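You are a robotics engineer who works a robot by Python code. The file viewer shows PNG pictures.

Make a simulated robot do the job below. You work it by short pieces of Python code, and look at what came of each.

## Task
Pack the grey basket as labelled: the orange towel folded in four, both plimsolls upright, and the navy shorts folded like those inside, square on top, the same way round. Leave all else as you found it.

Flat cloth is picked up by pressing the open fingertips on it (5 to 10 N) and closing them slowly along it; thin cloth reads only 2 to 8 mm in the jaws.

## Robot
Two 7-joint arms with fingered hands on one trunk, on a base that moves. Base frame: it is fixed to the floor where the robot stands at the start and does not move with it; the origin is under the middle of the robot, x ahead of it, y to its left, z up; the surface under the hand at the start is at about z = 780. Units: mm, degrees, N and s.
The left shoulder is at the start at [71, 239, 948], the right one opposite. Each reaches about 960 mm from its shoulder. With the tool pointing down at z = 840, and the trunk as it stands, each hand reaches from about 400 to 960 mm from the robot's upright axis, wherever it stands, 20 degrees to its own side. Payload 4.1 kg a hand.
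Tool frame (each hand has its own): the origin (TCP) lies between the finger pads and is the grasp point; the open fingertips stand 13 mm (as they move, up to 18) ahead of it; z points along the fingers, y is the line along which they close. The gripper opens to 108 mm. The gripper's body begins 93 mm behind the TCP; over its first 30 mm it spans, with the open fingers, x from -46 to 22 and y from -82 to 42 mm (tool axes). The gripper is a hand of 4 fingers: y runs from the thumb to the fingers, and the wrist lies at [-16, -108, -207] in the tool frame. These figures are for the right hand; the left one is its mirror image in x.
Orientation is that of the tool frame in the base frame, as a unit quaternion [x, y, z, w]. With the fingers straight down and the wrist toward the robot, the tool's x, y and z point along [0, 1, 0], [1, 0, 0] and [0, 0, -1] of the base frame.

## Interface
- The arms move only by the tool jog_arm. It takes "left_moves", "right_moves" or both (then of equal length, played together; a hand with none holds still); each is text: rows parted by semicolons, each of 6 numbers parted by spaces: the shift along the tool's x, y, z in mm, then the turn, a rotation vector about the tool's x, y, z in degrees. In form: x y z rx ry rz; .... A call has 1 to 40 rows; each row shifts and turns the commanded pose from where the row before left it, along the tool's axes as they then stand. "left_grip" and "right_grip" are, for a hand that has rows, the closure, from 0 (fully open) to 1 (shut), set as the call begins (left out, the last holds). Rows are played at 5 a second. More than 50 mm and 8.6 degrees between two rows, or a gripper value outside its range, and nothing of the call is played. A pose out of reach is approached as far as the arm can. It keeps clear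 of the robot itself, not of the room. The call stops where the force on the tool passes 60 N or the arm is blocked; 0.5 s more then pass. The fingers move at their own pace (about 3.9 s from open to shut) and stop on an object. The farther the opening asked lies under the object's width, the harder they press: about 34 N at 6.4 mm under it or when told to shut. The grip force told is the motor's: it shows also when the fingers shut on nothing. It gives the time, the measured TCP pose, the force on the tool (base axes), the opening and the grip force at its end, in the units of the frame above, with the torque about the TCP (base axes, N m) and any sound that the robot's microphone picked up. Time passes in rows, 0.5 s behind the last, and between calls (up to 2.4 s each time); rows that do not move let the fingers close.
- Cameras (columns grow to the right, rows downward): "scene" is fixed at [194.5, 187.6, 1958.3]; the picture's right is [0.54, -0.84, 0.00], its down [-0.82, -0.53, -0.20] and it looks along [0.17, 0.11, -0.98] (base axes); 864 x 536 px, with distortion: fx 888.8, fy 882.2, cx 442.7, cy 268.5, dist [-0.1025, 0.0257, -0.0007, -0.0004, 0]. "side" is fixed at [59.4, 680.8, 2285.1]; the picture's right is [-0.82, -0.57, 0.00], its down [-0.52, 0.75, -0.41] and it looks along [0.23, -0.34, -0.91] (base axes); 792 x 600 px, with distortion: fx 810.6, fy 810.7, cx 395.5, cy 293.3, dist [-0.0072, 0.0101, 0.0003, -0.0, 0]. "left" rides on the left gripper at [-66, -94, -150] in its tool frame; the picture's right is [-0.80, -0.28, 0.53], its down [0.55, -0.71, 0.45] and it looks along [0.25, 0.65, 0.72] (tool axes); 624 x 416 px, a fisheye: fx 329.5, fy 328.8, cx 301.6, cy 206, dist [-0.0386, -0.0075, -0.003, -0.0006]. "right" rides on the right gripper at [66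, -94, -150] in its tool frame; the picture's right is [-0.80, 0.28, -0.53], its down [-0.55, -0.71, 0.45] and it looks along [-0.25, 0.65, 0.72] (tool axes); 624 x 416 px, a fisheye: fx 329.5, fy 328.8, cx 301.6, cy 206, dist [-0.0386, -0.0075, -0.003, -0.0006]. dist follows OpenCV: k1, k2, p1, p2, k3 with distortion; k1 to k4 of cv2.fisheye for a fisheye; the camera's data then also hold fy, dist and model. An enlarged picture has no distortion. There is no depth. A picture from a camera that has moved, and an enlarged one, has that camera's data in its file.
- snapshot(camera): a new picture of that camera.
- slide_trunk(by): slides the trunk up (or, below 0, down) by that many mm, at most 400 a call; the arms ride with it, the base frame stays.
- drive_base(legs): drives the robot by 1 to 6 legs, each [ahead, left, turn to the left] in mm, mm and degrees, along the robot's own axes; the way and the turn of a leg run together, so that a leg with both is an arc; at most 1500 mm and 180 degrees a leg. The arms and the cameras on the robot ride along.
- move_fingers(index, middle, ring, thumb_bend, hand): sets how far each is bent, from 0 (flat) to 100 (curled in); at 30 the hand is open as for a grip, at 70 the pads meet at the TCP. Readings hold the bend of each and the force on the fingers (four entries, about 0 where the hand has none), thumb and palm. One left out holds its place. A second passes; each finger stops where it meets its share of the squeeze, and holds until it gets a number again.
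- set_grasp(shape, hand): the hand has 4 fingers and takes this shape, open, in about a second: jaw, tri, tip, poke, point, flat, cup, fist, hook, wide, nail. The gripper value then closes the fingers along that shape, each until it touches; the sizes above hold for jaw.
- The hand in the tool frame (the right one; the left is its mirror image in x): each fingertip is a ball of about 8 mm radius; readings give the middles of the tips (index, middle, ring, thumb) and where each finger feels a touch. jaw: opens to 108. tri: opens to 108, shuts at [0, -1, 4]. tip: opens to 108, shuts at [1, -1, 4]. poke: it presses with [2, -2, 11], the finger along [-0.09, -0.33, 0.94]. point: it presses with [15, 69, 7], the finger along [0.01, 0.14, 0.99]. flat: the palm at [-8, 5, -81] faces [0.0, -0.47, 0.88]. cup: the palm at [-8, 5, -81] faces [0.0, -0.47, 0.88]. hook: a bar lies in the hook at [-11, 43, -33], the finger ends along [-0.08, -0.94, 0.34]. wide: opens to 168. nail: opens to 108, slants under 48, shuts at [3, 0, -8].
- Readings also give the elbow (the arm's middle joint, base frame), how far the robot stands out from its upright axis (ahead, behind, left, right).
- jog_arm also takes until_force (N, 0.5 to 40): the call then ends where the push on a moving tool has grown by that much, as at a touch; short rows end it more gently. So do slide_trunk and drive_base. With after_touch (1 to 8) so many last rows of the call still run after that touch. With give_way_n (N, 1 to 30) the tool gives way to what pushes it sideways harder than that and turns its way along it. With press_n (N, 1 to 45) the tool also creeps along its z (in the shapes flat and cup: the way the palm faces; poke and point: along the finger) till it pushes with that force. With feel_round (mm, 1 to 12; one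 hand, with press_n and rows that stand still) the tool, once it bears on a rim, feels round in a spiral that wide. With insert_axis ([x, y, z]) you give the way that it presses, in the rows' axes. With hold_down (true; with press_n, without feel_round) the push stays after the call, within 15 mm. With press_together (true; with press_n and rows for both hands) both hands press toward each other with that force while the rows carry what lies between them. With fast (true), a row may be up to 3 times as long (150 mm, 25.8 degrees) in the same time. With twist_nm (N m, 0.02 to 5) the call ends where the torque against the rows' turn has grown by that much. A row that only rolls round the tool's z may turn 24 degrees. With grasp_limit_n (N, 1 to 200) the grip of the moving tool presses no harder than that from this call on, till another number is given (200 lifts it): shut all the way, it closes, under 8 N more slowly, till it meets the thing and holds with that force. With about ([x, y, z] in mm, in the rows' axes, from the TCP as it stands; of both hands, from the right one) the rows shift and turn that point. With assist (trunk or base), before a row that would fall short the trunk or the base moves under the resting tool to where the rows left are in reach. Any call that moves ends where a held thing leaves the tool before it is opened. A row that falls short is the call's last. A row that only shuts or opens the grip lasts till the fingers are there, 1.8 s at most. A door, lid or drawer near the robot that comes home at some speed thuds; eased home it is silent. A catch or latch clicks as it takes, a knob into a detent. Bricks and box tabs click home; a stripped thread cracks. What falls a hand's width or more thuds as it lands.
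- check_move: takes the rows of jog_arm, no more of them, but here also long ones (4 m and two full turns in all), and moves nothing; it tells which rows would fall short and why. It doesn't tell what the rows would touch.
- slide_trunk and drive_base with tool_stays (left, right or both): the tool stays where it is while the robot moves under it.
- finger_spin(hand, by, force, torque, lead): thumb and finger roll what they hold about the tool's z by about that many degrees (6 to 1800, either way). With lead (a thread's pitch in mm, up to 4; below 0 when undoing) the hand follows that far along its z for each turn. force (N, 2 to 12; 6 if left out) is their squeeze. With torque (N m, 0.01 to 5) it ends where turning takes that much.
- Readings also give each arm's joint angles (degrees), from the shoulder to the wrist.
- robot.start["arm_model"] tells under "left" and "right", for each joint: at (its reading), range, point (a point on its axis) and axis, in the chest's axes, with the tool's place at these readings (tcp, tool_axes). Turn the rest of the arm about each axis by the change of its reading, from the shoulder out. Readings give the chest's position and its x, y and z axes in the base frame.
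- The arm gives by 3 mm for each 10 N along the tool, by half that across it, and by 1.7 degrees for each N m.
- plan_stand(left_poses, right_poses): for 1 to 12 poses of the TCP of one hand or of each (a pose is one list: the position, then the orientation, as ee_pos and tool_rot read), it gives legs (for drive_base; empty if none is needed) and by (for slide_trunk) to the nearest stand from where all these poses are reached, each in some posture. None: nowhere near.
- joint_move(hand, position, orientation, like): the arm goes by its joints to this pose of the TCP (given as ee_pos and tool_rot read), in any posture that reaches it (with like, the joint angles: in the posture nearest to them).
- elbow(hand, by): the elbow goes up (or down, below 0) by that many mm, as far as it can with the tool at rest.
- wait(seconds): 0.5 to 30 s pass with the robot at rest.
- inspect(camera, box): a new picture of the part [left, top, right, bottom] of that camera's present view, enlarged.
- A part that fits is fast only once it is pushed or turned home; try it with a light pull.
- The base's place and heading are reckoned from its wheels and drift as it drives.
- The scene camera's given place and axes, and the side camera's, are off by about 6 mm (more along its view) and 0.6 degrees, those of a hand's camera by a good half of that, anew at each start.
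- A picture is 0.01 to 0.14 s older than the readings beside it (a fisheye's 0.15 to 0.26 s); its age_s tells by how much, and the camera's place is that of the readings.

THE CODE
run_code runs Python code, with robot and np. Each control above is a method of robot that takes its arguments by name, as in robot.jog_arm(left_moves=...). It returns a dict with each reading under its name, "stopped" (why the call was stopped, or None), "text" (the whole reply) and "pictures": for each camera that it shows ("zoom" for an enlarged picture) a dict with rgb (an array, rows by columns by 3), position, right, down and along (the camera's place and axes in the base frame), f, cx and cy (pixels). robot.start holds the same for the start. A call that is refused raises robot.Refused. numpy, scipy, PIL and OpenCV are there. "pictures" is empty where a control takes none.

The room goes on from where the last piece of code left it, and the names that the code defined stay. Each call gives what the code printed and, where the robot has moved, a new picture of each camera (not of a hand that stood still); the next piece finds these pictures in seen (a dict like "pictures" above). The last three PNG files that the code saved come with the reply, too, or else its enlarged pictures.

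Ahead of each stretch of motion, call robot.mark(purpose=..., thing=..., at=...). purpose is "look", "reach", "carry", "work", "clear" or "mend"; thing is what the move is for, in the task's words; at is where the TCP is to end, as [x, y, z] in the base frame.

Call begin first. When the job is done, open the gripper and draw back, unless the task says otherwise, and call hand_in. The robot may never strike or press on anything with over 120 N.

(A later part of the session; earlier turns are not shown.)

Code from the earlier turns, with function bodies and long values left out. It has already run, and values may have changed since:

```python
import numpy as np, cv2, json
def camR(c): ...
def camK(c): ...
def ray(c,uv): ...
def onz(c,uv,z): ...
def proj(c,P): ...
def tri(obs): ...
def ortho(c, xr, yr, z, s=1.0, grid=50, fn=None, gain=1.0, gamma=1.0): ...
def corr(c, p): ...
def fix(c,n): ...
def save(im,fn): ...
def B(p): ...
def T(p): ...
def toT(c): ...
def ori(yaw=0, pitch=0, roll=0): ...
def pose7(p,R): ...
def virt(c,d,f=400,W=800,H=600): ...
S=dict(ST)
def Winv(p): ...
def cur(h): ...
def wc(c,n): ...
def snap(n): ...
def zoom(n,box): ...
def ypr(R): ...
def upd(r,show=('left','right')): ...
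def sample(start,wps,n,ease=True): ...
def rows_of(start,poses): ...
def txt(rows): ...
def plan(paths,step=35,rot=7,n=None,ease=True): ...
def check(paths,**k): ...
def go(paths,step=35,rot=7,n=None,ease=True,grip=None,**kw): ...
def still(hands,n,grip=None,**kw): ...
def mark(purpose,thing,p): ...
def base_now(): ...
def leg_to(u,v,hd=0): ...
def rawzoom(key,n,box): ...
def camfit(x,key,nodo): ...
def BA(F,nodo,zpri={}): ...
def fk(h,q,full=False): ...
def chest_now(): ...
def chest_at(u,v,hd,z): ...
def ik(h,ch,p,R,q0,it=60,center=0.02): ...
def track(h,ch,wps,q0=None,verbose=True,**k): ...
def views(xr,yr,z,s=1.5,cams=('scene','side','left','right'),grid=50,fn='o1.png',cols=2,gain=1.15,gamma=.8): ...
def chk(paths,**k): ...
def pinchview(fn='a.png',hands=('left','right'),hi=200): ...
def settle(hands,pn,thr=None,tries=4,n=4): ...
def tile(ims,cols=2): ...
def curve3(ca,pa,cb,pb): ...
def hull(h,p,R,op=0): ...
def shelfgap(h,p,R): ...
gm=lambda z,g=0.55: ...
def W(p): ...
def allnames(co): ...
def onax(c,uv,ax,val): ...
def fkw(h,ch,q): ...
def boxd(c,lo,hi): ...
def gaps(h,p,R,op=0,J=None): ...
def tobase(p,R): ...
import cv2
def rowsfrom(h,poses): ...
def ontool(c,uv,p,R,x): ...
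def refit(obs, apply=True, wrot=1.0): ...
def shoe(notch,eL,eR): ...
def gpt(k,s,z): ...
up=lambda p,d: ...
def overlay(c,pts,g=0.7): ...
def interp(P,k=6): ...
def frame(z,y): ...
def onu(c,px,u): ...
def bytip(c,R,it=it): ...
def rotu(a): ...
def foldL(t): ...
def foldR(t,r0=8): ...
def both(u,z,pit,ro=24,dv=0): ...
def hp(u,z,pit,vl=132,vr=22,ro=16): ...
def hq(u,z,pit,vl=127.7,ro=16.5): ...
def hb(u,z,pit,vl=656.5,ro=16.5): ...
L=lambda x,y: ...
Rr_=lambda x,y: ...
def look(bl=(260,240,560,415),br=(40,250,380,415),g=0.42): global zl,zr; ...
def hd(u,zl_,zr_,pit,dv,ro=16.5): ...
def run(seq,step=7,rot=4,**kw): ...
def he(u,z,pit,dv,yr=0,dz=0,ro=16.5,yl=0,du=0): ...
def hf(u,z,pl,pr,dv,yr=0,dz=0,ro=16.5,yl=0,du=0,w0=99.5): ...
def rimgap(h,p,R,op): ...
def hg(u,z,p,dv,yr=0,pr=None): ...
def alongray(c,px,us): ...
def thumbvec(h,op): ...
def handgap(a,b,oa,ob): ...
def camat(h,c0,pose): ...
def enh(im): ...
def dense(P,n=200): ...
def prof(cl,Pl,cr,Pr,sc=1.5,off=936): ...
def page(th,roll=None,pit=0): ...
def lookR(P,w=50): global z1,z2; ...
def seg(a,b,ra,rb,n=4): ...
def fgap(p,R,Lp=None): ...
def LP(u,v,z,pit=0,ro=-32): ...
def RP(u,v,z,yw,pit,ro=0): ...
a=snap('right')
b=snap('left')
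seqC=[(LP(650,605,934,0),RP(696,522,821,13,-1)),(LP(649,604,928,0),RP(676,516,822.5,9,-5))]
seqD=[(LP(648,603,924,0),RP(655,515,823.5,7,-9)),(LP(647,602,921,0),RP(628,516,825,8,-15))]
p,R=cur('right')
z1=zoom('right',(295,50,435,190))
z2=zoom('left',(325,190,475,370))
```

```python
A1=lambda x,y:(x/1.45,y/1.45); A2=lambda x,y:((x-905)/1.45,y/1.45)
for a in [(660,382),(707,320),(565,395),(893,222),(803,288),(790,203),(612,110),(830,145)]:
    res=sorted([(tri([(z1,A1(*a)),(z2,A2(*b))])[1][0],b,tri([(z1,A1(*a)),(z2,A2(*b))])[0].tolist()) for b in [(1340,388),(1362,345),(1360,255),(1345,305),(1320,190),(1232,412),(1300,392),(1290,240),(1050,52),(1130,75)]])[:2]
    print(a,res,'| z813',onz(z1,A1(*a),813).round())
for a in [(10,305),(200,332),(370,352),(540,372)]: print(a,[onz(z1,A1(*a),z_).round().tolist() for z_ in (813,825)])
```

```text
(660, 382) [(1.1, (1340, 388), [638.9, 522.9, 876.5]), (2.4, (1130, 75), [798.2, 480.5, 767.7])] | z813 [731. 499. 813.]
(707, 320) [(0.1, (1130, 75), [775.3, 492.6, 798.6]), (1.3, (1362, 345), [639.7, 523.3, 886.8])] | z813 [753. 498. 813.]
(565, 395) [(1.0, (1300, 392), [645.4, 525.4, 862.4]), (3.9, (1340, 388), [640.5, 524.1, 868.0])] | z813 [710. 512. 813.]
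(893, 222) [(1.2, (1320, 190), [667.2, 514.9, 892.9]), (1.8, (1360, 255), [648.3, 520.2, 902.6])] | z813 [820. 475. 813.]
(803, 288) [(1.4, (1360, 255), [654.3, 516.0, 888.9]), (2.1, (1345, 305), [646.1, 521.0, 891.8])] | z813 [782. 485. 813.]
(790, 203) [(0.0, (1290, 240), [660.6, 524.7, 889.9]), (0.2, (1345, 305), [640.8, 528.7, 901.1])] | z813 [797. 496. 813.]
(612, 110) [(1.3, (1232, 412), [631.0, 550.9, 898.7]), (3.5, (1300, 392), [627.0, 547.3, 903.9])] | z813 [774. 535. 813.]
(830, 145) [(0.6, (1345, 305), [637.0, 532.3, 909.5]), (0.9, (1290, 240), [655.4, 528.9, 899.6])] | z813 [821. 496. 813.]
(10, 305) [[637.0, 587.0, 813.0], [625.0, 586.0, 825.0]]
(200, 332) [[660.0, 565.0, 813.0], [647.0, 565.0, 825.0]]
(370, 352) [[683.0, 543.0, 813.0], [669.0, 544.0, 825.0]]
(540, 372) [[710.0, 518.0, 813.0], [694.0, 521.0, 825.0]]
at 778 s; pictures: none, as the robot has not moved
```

```python
wp=[RP(618,512,852,12,-15),RP(625,492,885,30,-8),RP(665,470,905,52,0),RP(705,465,908,66,3)]
print([fgap(*w,cur('left')) for w in wp]); chk({'right':wp},step=18,rot=6)
mark('clear','navy shorts (tucked hem corner)',wp[-1][0])
r=go({'right':wp},step=18,rot=6)
z1o=z1
lookR((705,525,835),55)
```

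```text
[{'front': 25, 'right': 10, 'corner': 47, 'low': 867, 'left': 68}, {'front': 47, 'right': 24, 'corner': 44, 'low': 893, 'left': 82}, {'front': 90, 'right': 38, 'corner': 91, 'low': 905, 'left': 100}, {'front': 136, 'right': 41, 'corner': 137, 'low': 905, 'left': 112}]
18 rows: ['every row is in reach']
t 782.5 stopped: None
  > right joints allow a turn about the tool's z of: [170.0, -10.0]
  right [649.  365.8 880.1] ypr [66.2  2.9  0.1] F [1.3, -1.7, -0.9] open 103.6 gf 0.1 ff [0.1, 0.0, 0.1, 0.0, 0.0, 0.0] elb [ 268.  235. 1105.]
at 782 s; pictures: scene, right, side, o2.png
```

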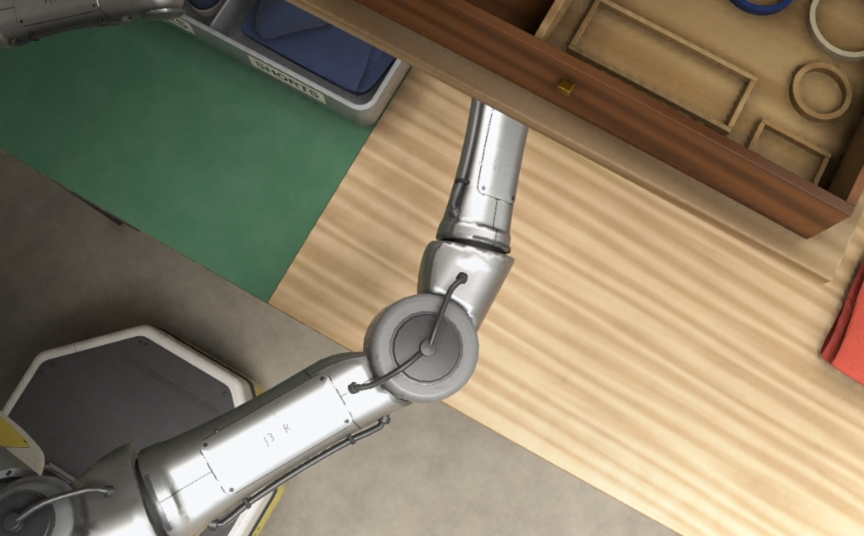

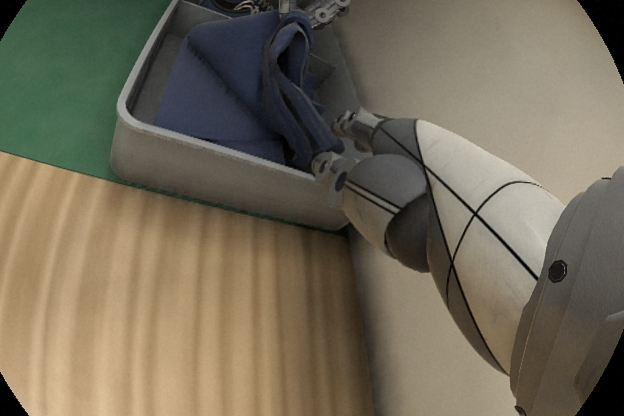

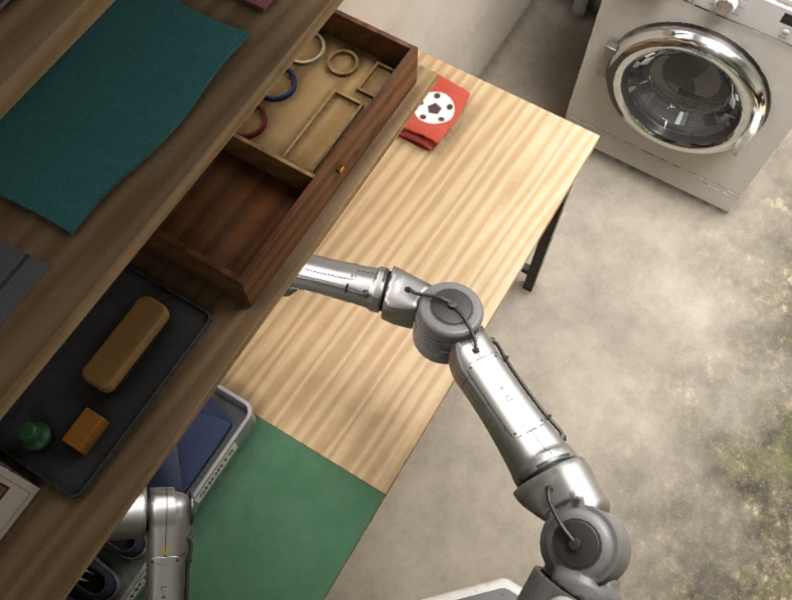

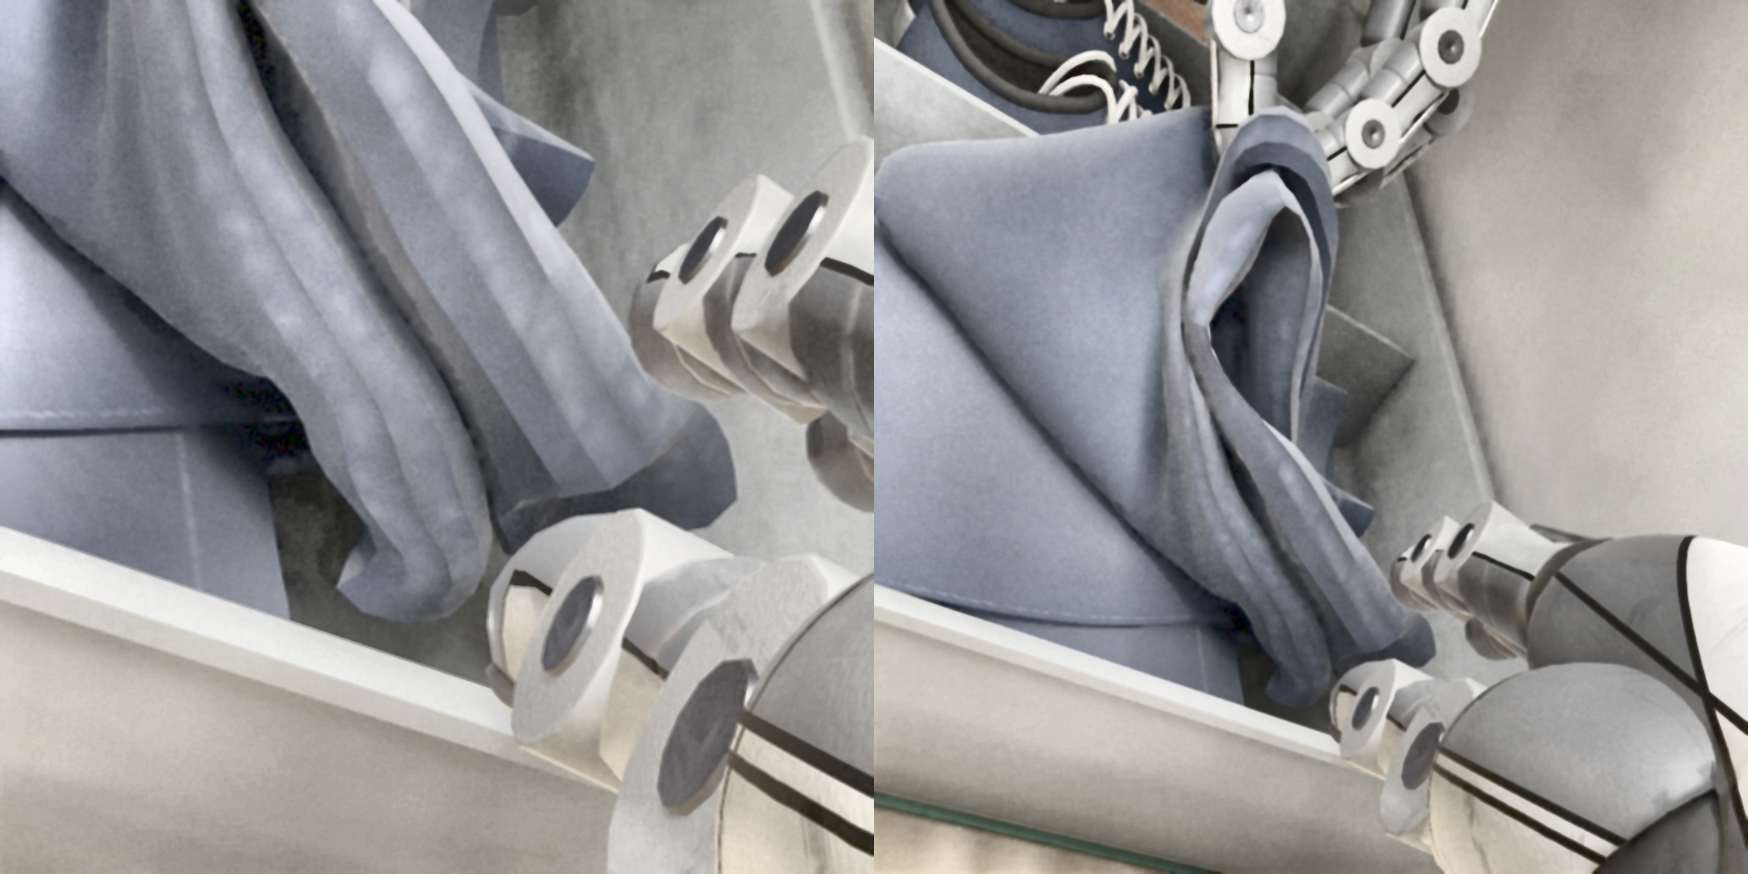

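```python
B1=lambda x,y:(x/1.4,y/1.4)
for n_,a,b in [('tip',(565,395),(340,588)),('tip2',(555,380),(345,570)),('bottom',(640,390),(410,622)),('edge',(700,345),(475,590)),('upper leg a',(803,288),(610,488)),('upper leg b',(893,222),(735,500)),('upper leg c',(860,260),(700,525))]:
    print(n_,tri([(z1o,A1(*a)),(z1,B1(*b))]))
for px in [(10,185),(130,295),(270,385),(330,480),(595,160),(560,222)]: print(px,[onz(z1,B1(*px),z_).round().tolist() for z_ in (813,825)])
z3=zoom('right',(270,120,330,180)); save(enh(cv2.resize(gm(z3,0.33),None,fx=1.6,fy=1.6)),'o1.png')
```

```text
tip (array([700.7, 513.6, 818.5]), [1.4, 1.4])
tip2 (array([701.3, 516.6, 818.9]), [1.2, 1.2])
bottom (array([707. , 505.4, 824.7]), [1.3, 1.3])
edge (array([710.5, 504.6, 835.1]), [1.4, 1.4])
upper leg a (array([712.1, 503.4, 856.7]), [2.4, 2.4])
upper leg b (array([725.1, 500. , 865.3]), [2.0, 2.0])
upper leg c (array([723. , 499. , 859.8]), [2.6, 2.6])
(10, 185) [[653.0, 572.0, 813.0], [647.0, 557.0, 825.0]]
(130, 295) [[672.0, 559.0, 813.0], [665.0, 545.0, 825.0]]
(270, 385) [[694.0, 552.0, 813.0], [686.0, 538.0, 825.0]]
(330, 480) [[703.0, 538.0, 813.0], [695.0, 524.0, 825.0]]
(595, 160) [[769.0, 641.0, 813.0], [756.0, 622.0, 825.0]]
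(560, 222) [[757.0, 619.0, 813.0], [746.0, 602.0, 825.0]]
at 782 s; pictures: o1.png
```

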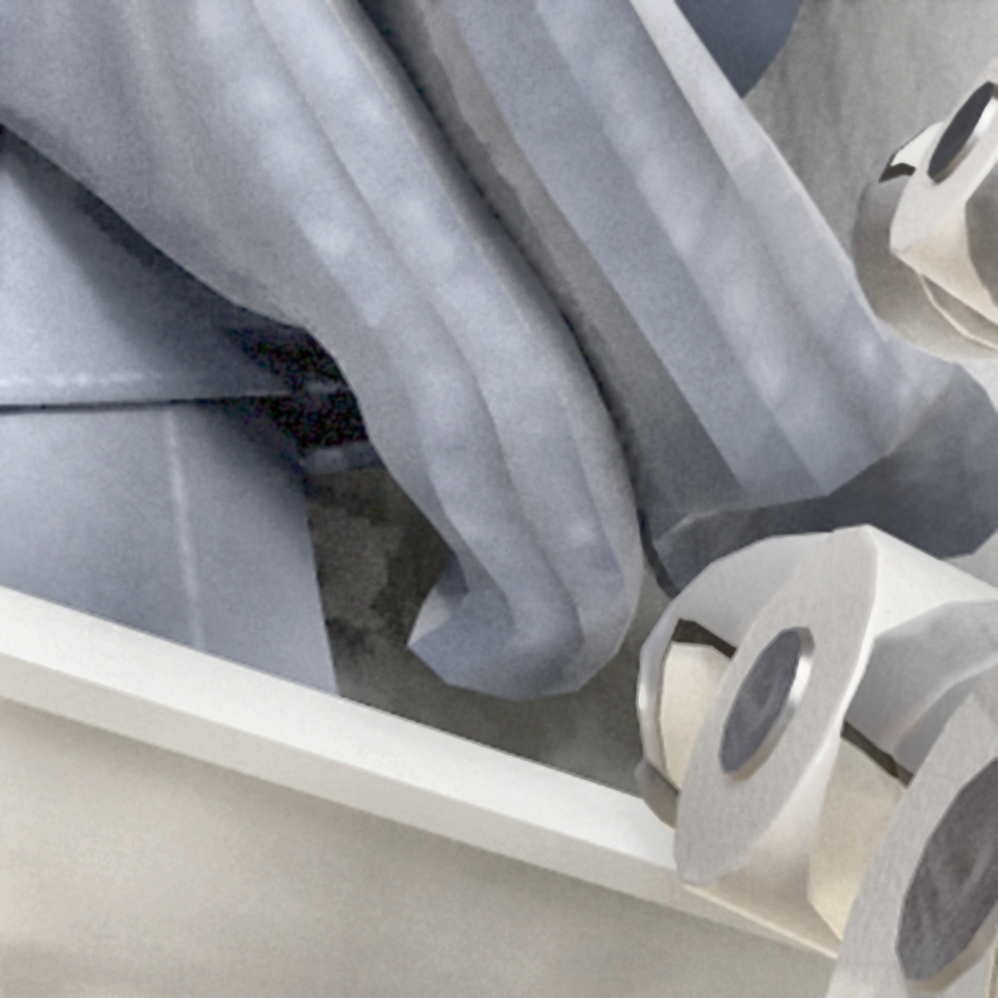

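```python
mark('mend','navy shorts (tucked hem corner)',(630,618,907))
r=go({'left':[LP(631,617,907,0,-30)]},step=4,rot=3)
lookR((700,525,835),55)
```

```text
t 784.6 stopped: None
  > left joints allow a turn about the tool's z of: [90.0, -90.0]
  left [631.4 617.  906.8] ypr [  0.1  -0.4 -30.2] F [1.7, 2.3, 1.6] open 6.2 gf 12.6 ff [0.0, 0.0, 0.1, 0.0, 0.1, 0.1] elb [287. 966. 978.]
at 785 s; pictures: scene, left, side, o2.png
```

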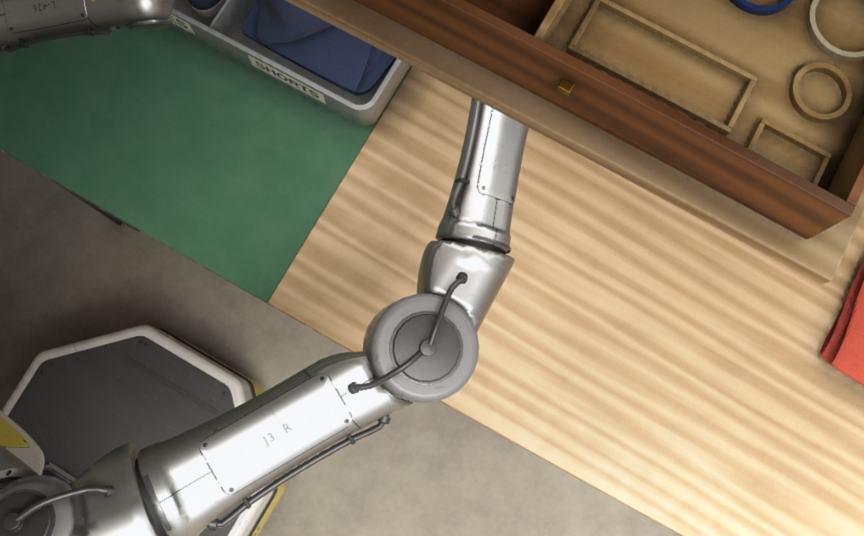

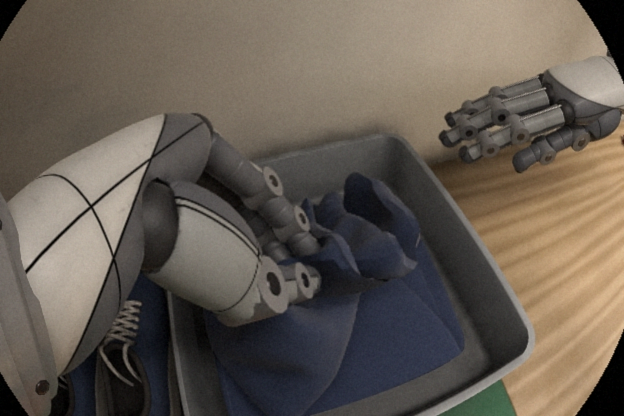

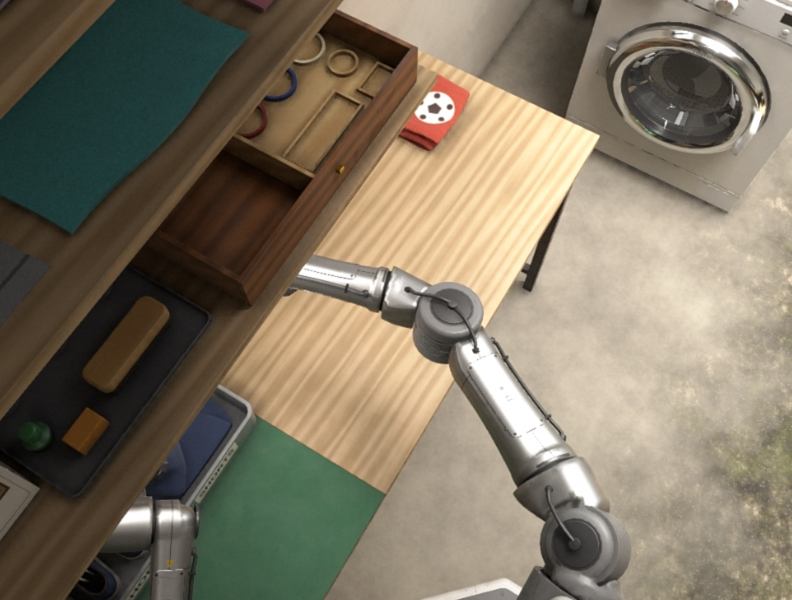

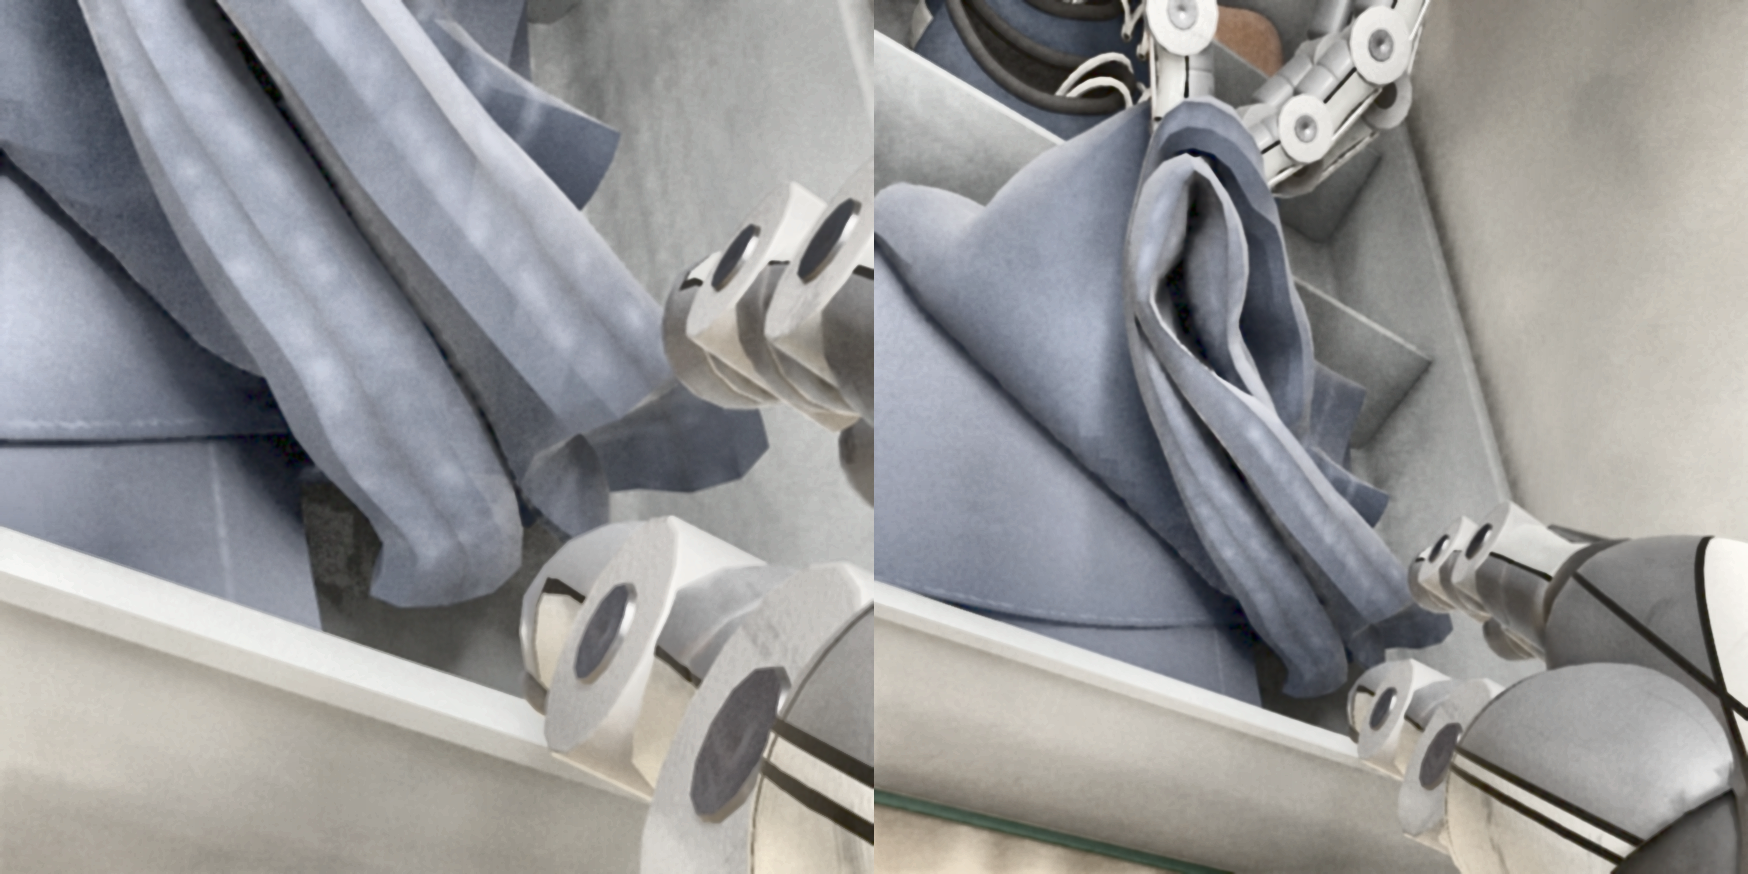

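```python
r=go({'left':[LP(611,624,889,0,-28)]},step=4,rot=3)
lookR((700,525,835),55)
zl=zoom('left',(300,140,500,340)); save(enh(cv2.resize(gm(zl,0.36),None,fx=1.5,fy=1.5)),'o1.png')
```

```text
t 786.9 stopped: None
  > left joints allow a turn about the tool's z of: [100.0, -100.0]
  left [611.1 623.8 889.7] ypr [  0.1   0.2 -28. ] F [-1.1, 1.7, 2.0] open 6.2 gf 12.8 ff [0.0, 0.0, 0.0, 0.0, 0.1, 0.1] elb [280. 980. 966.]
at 787 s; pictures: scene, left, side, o2.png, o1.png
```

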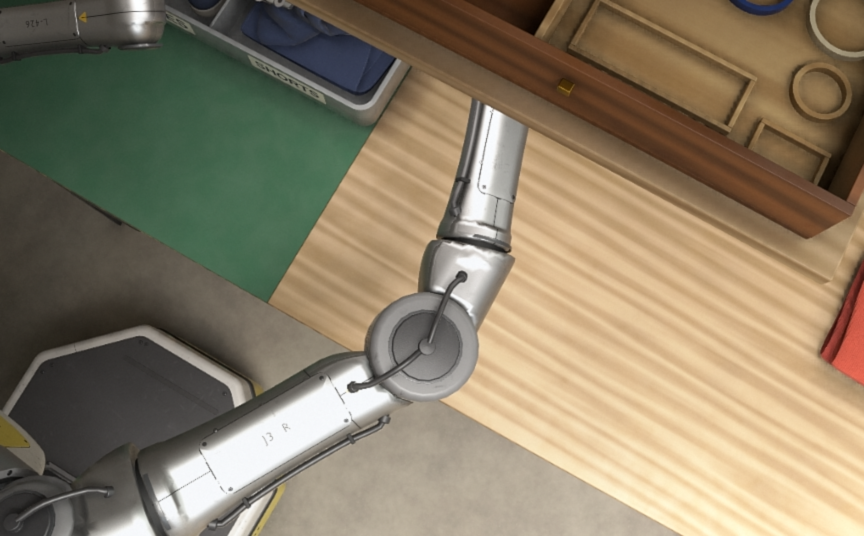

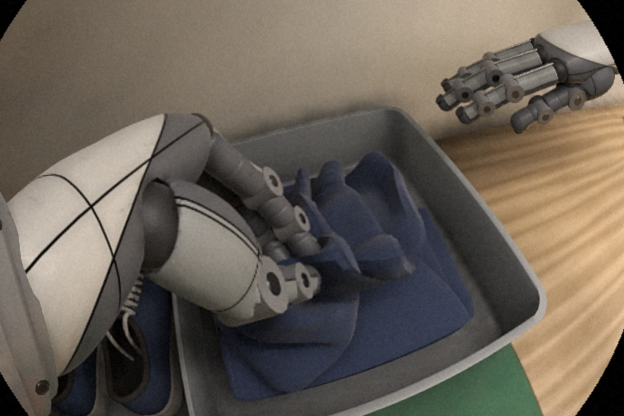

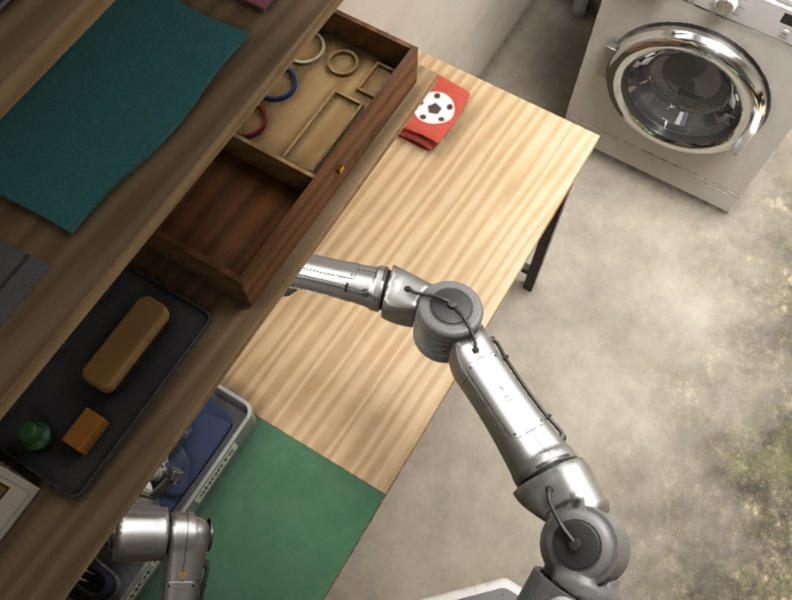

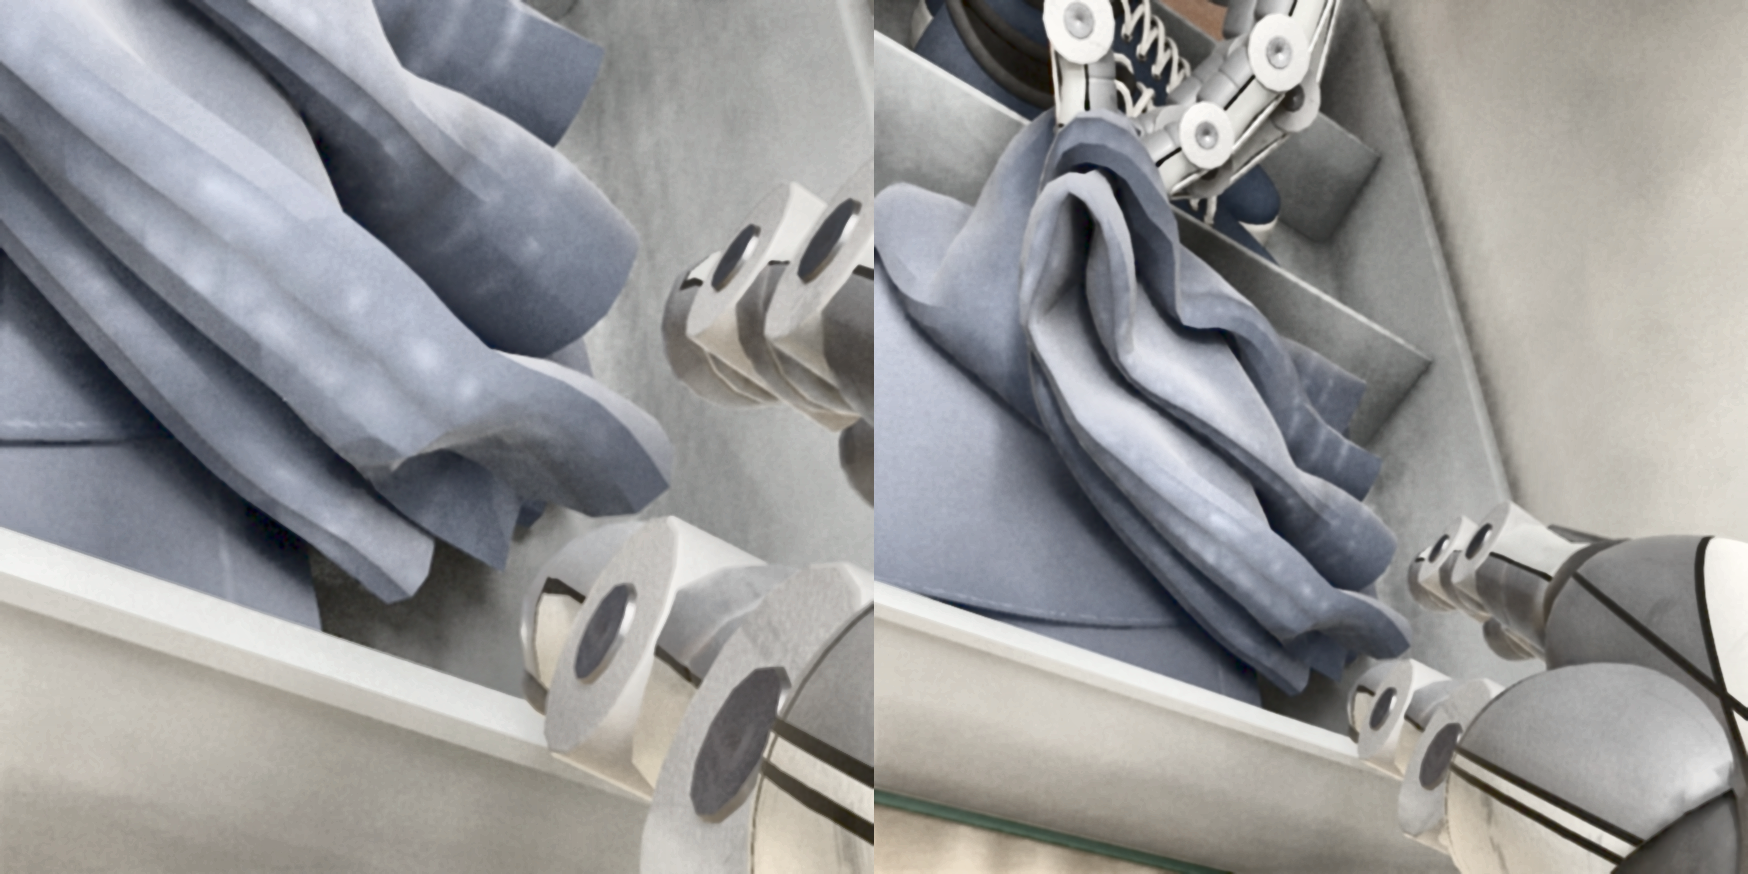

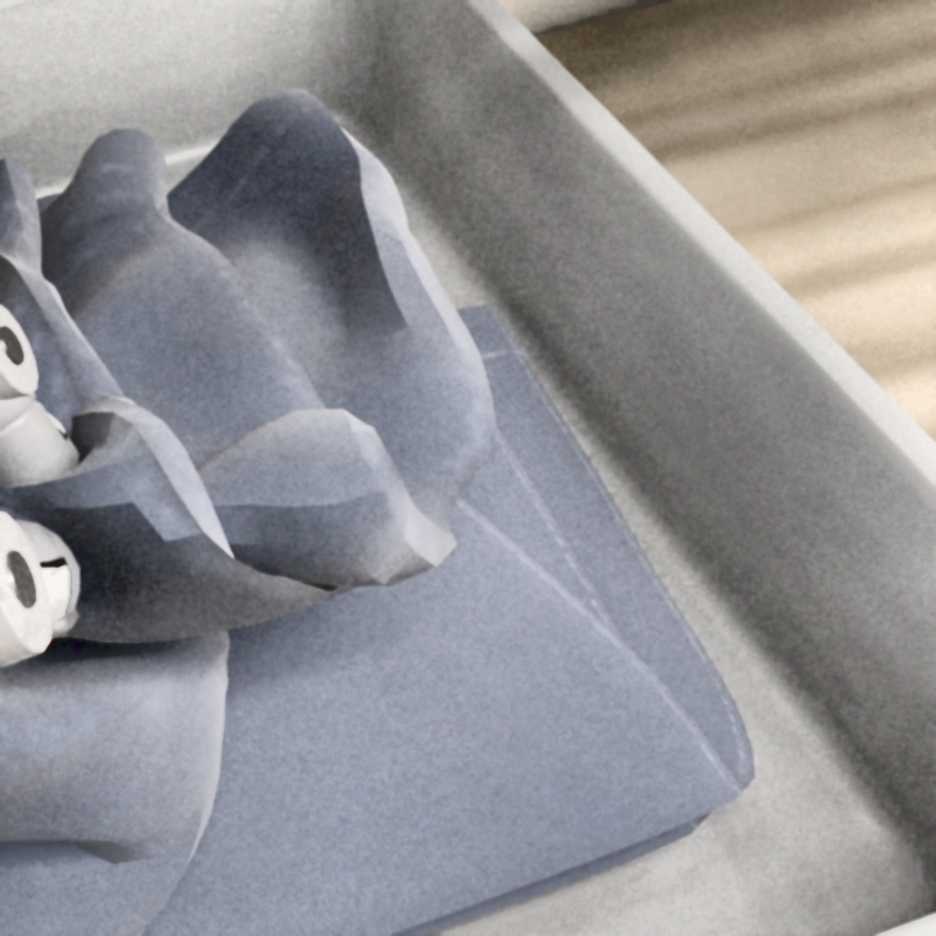

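```python
C1=lambda x,y:(x/1.5,y/1.5)
for n_,a,b in [('upper leg corner',(668,460),(300,92)),('inner waist',(636,245),(130,130)),('top waist',(603,47),(5,160)),('upper leg edge',(400,465),(485,370))]: print(n_,tri([(z1,B1(*a)),(zl,C1(*b))]))
for px in [(395,600),(433,540),(505,567),(230,490),(160,420)]: print(px,[onz(z1,B1(*px),z_).round().tolist() for z_ in (815,825)])
o=views((510,800),(450,740),820,s=2.6,grid=50,gain=1.2,gamma=.5)
```

```text
upper leg corner (array([724.6, 519.5, 853.6]), [0.1, 0.1])
inner waist (array([727.2, 562.1, 853.2]), [0.4, 0.4])
top waist (array([721.7, 594.4, 859.6]), [0.4, 0.4])
upper leg edge (array([667.4, 506.4, 838.3]), [19.5, 19.5])
(395, 600) [[706.0, 517.0, 815.0], [698.0, 507.0, 825.0]]
(433, 540) [[714.0, 531.0, 815.0], [706.0, 520.0, 825.0]]
(505, 567) [[726.0, 531.0, 815.0], [718.0, 520.0, 825.0]]
(230, 490) [[680.0, 527.0, 815.0], [674.0, 516.0, 825.0]]
(160, 420) [[670.0, 535.0, 815.0], [664.0, 524.0, 825.0]]
at 787 s; pictures: o1.png
```

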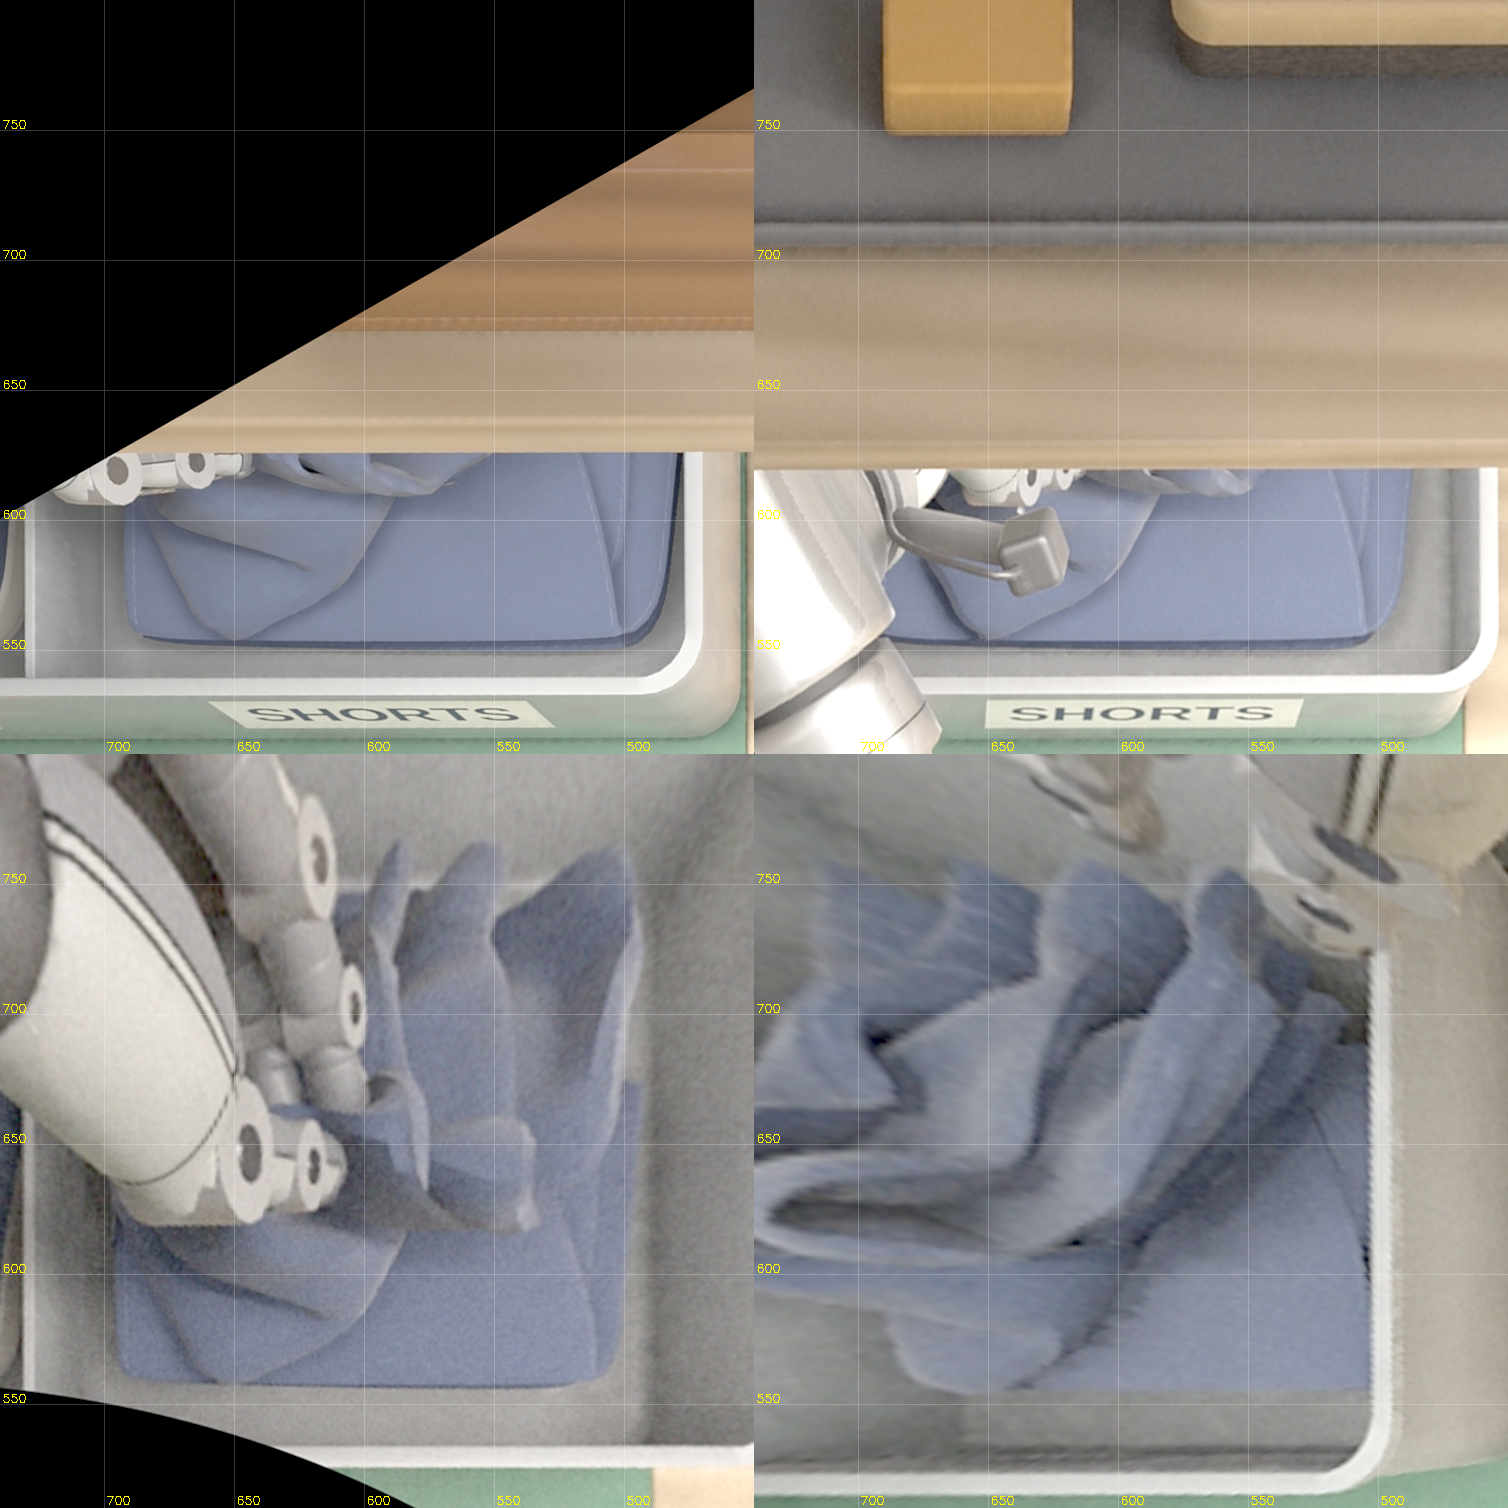

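```python
z3=zoom('right',(272,108,342,178)); z4=zoom('left',(335,140,435,245))
save(tile([enh(cv2.resize(gm(z3,0.33),None,fx=1.45,fy=1.45)),enh(cv2.resize(gm(z4,0.33),None,fx=1.45,fy=1.45))]),'o1.png')
```

```text
at 787 s; pictures: o1.png
```

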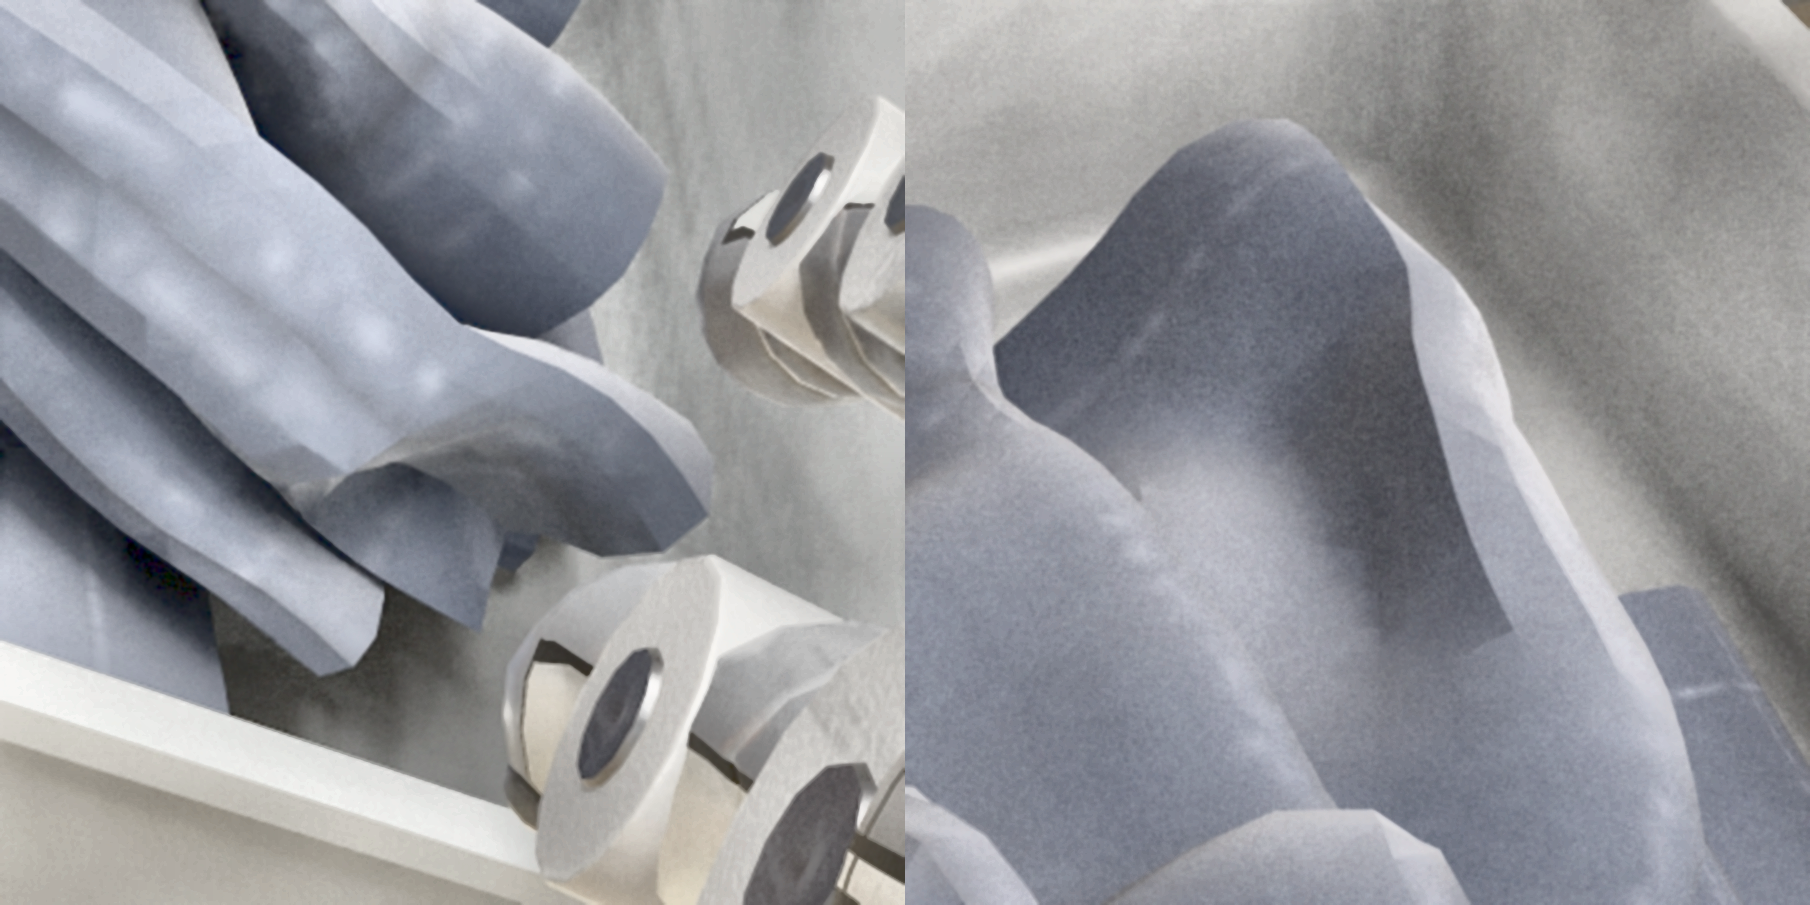

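```python
for yw in (50,58,66):
    wp=[RP(703,500,890,(66+yw)/2,-12),RP(698,526,856,yw,-24),RP(697,529,825,yw,-25),RP(677,528,825,yw,-25)]
    print(yw,[fgap(*w,LP(619,563,837,0,-7)) for w in wp],shelfgap('right',*wp[1])); chk({'right':wp},step=12,rot=6)
```

```text
50 [{'front': 123, 'right': 32, 'corner': 120, 'low': 902, 'left': 33}, {'front': 109, 'right': 28, 'corner': 106, 'low': 880, 'left': 4}, {'front': 96, 'right': 20, 'corner': 92, 'low': 850, 'left': 3}, {'front': 78, 'right': 19, 'corner': 74, 'low': 850, 'left': 6}] (125, 10)
23 rows: ['every row is in reach']
58 [{'front': 126, 'right': 32, 'corner': 123, 'low': 902, 'left': 35}, {'front': 114, 'right': 30, 'corner': 109, 'low': 880, 'left': 7}, {'front': 102, 'right': 17, 'corner': 97, 'low': 850, 'left': 8}, {'front': 84, 'right': 16, 'corner': 78, 'low': 850, 'left': 11}] (125, 10)
21 rows: ['every row is in reach']
66 [{'front': 130, 'right': 32, 'corner': 126, 'low': 902, 'left': 36}, {'front': 119, 'right': 28, 'corner': 114, 'low': 880, 'left': 10}, {'front': 109, 'right': 11, 'corner': 103, 'low': 850, 'left': 12}, {'front': 90, 'right': 10, 'corner': 84, 'low': 850, 'left': 13}] (125, 10)
21 rows: ['every row is in reach']
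at 787 s; pictures: scene, side
```

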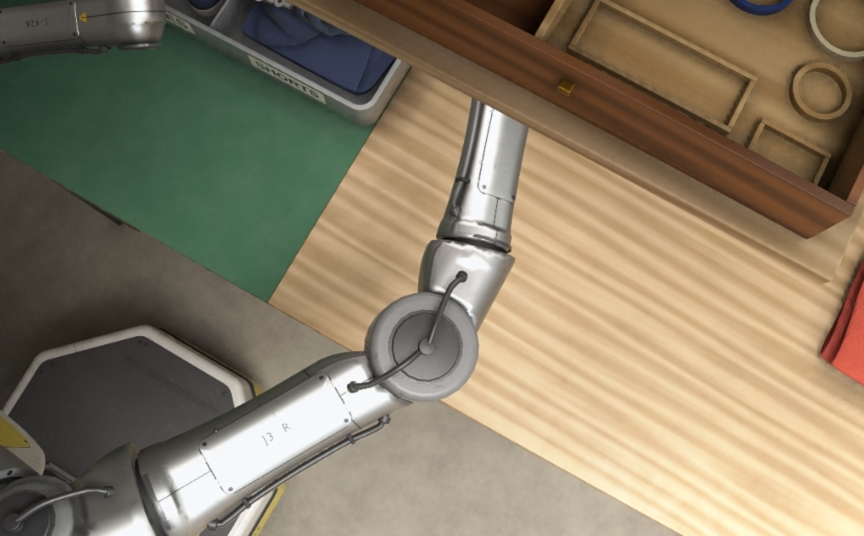

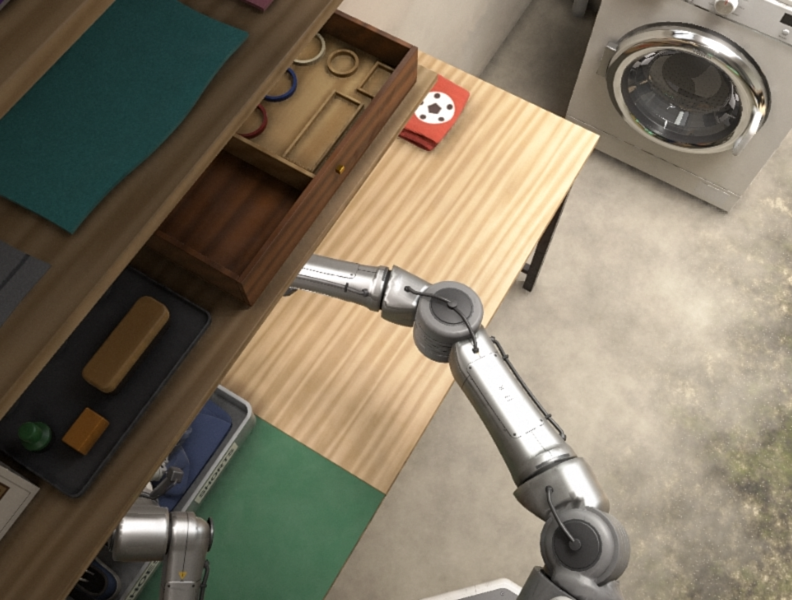

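```python
wp=[RP(703,500,890,64,-12),RP(697,530,857,62,-24),RP(694,532,826,62,-25)]
print([fgap(*w,cur('left')) for w in wp])
mark('mend','navy shorts (hem corners)',wp[-1][0])
r=go({'right':wp},step=12,rot=5)
p,R=cur('right'); print([(p+R@np.array(t)).round(1).tolist() for t in S['right_fingertips']],S['right_touch'])
look(bl=(300,110,500,310),br=(230,40,430,220),g=0.38)
```

```text
[{'front': 128, 'right': 32, 'corner': 125, 'low': 902, 'left': 107}, {'front': 116, 'right': 33, 'corner': 111, 'low': 881, 'left': 78}, {'front': 103, 'right': 17, 'corner': 98, 'low': 851, 'left': 78}]
t 790.7 stopped: None
  > right joints allow a turn about the tool's z of: [110.0, -10.0]
  right [631.5 437.3 855.6] ypr [ 62.  -24.8   0.1] F [0.3, -3.2, 1.2] open 103.6 gf 0.1 ff [0.0, 0.0, 0.0, 0.1, 0.0, 0.1] elb [ 308.  319. 1128.]
[[670.3, 537.1, 836.0], [694.3, 531.9, 827.1], [712.0, 514.7, 835.1], [648.5, 498.2, 860.0]] [None, [-10.5, 114.4, -12.9], None, None]
at 791 s; pictures: scene, right, side, o1.png
```

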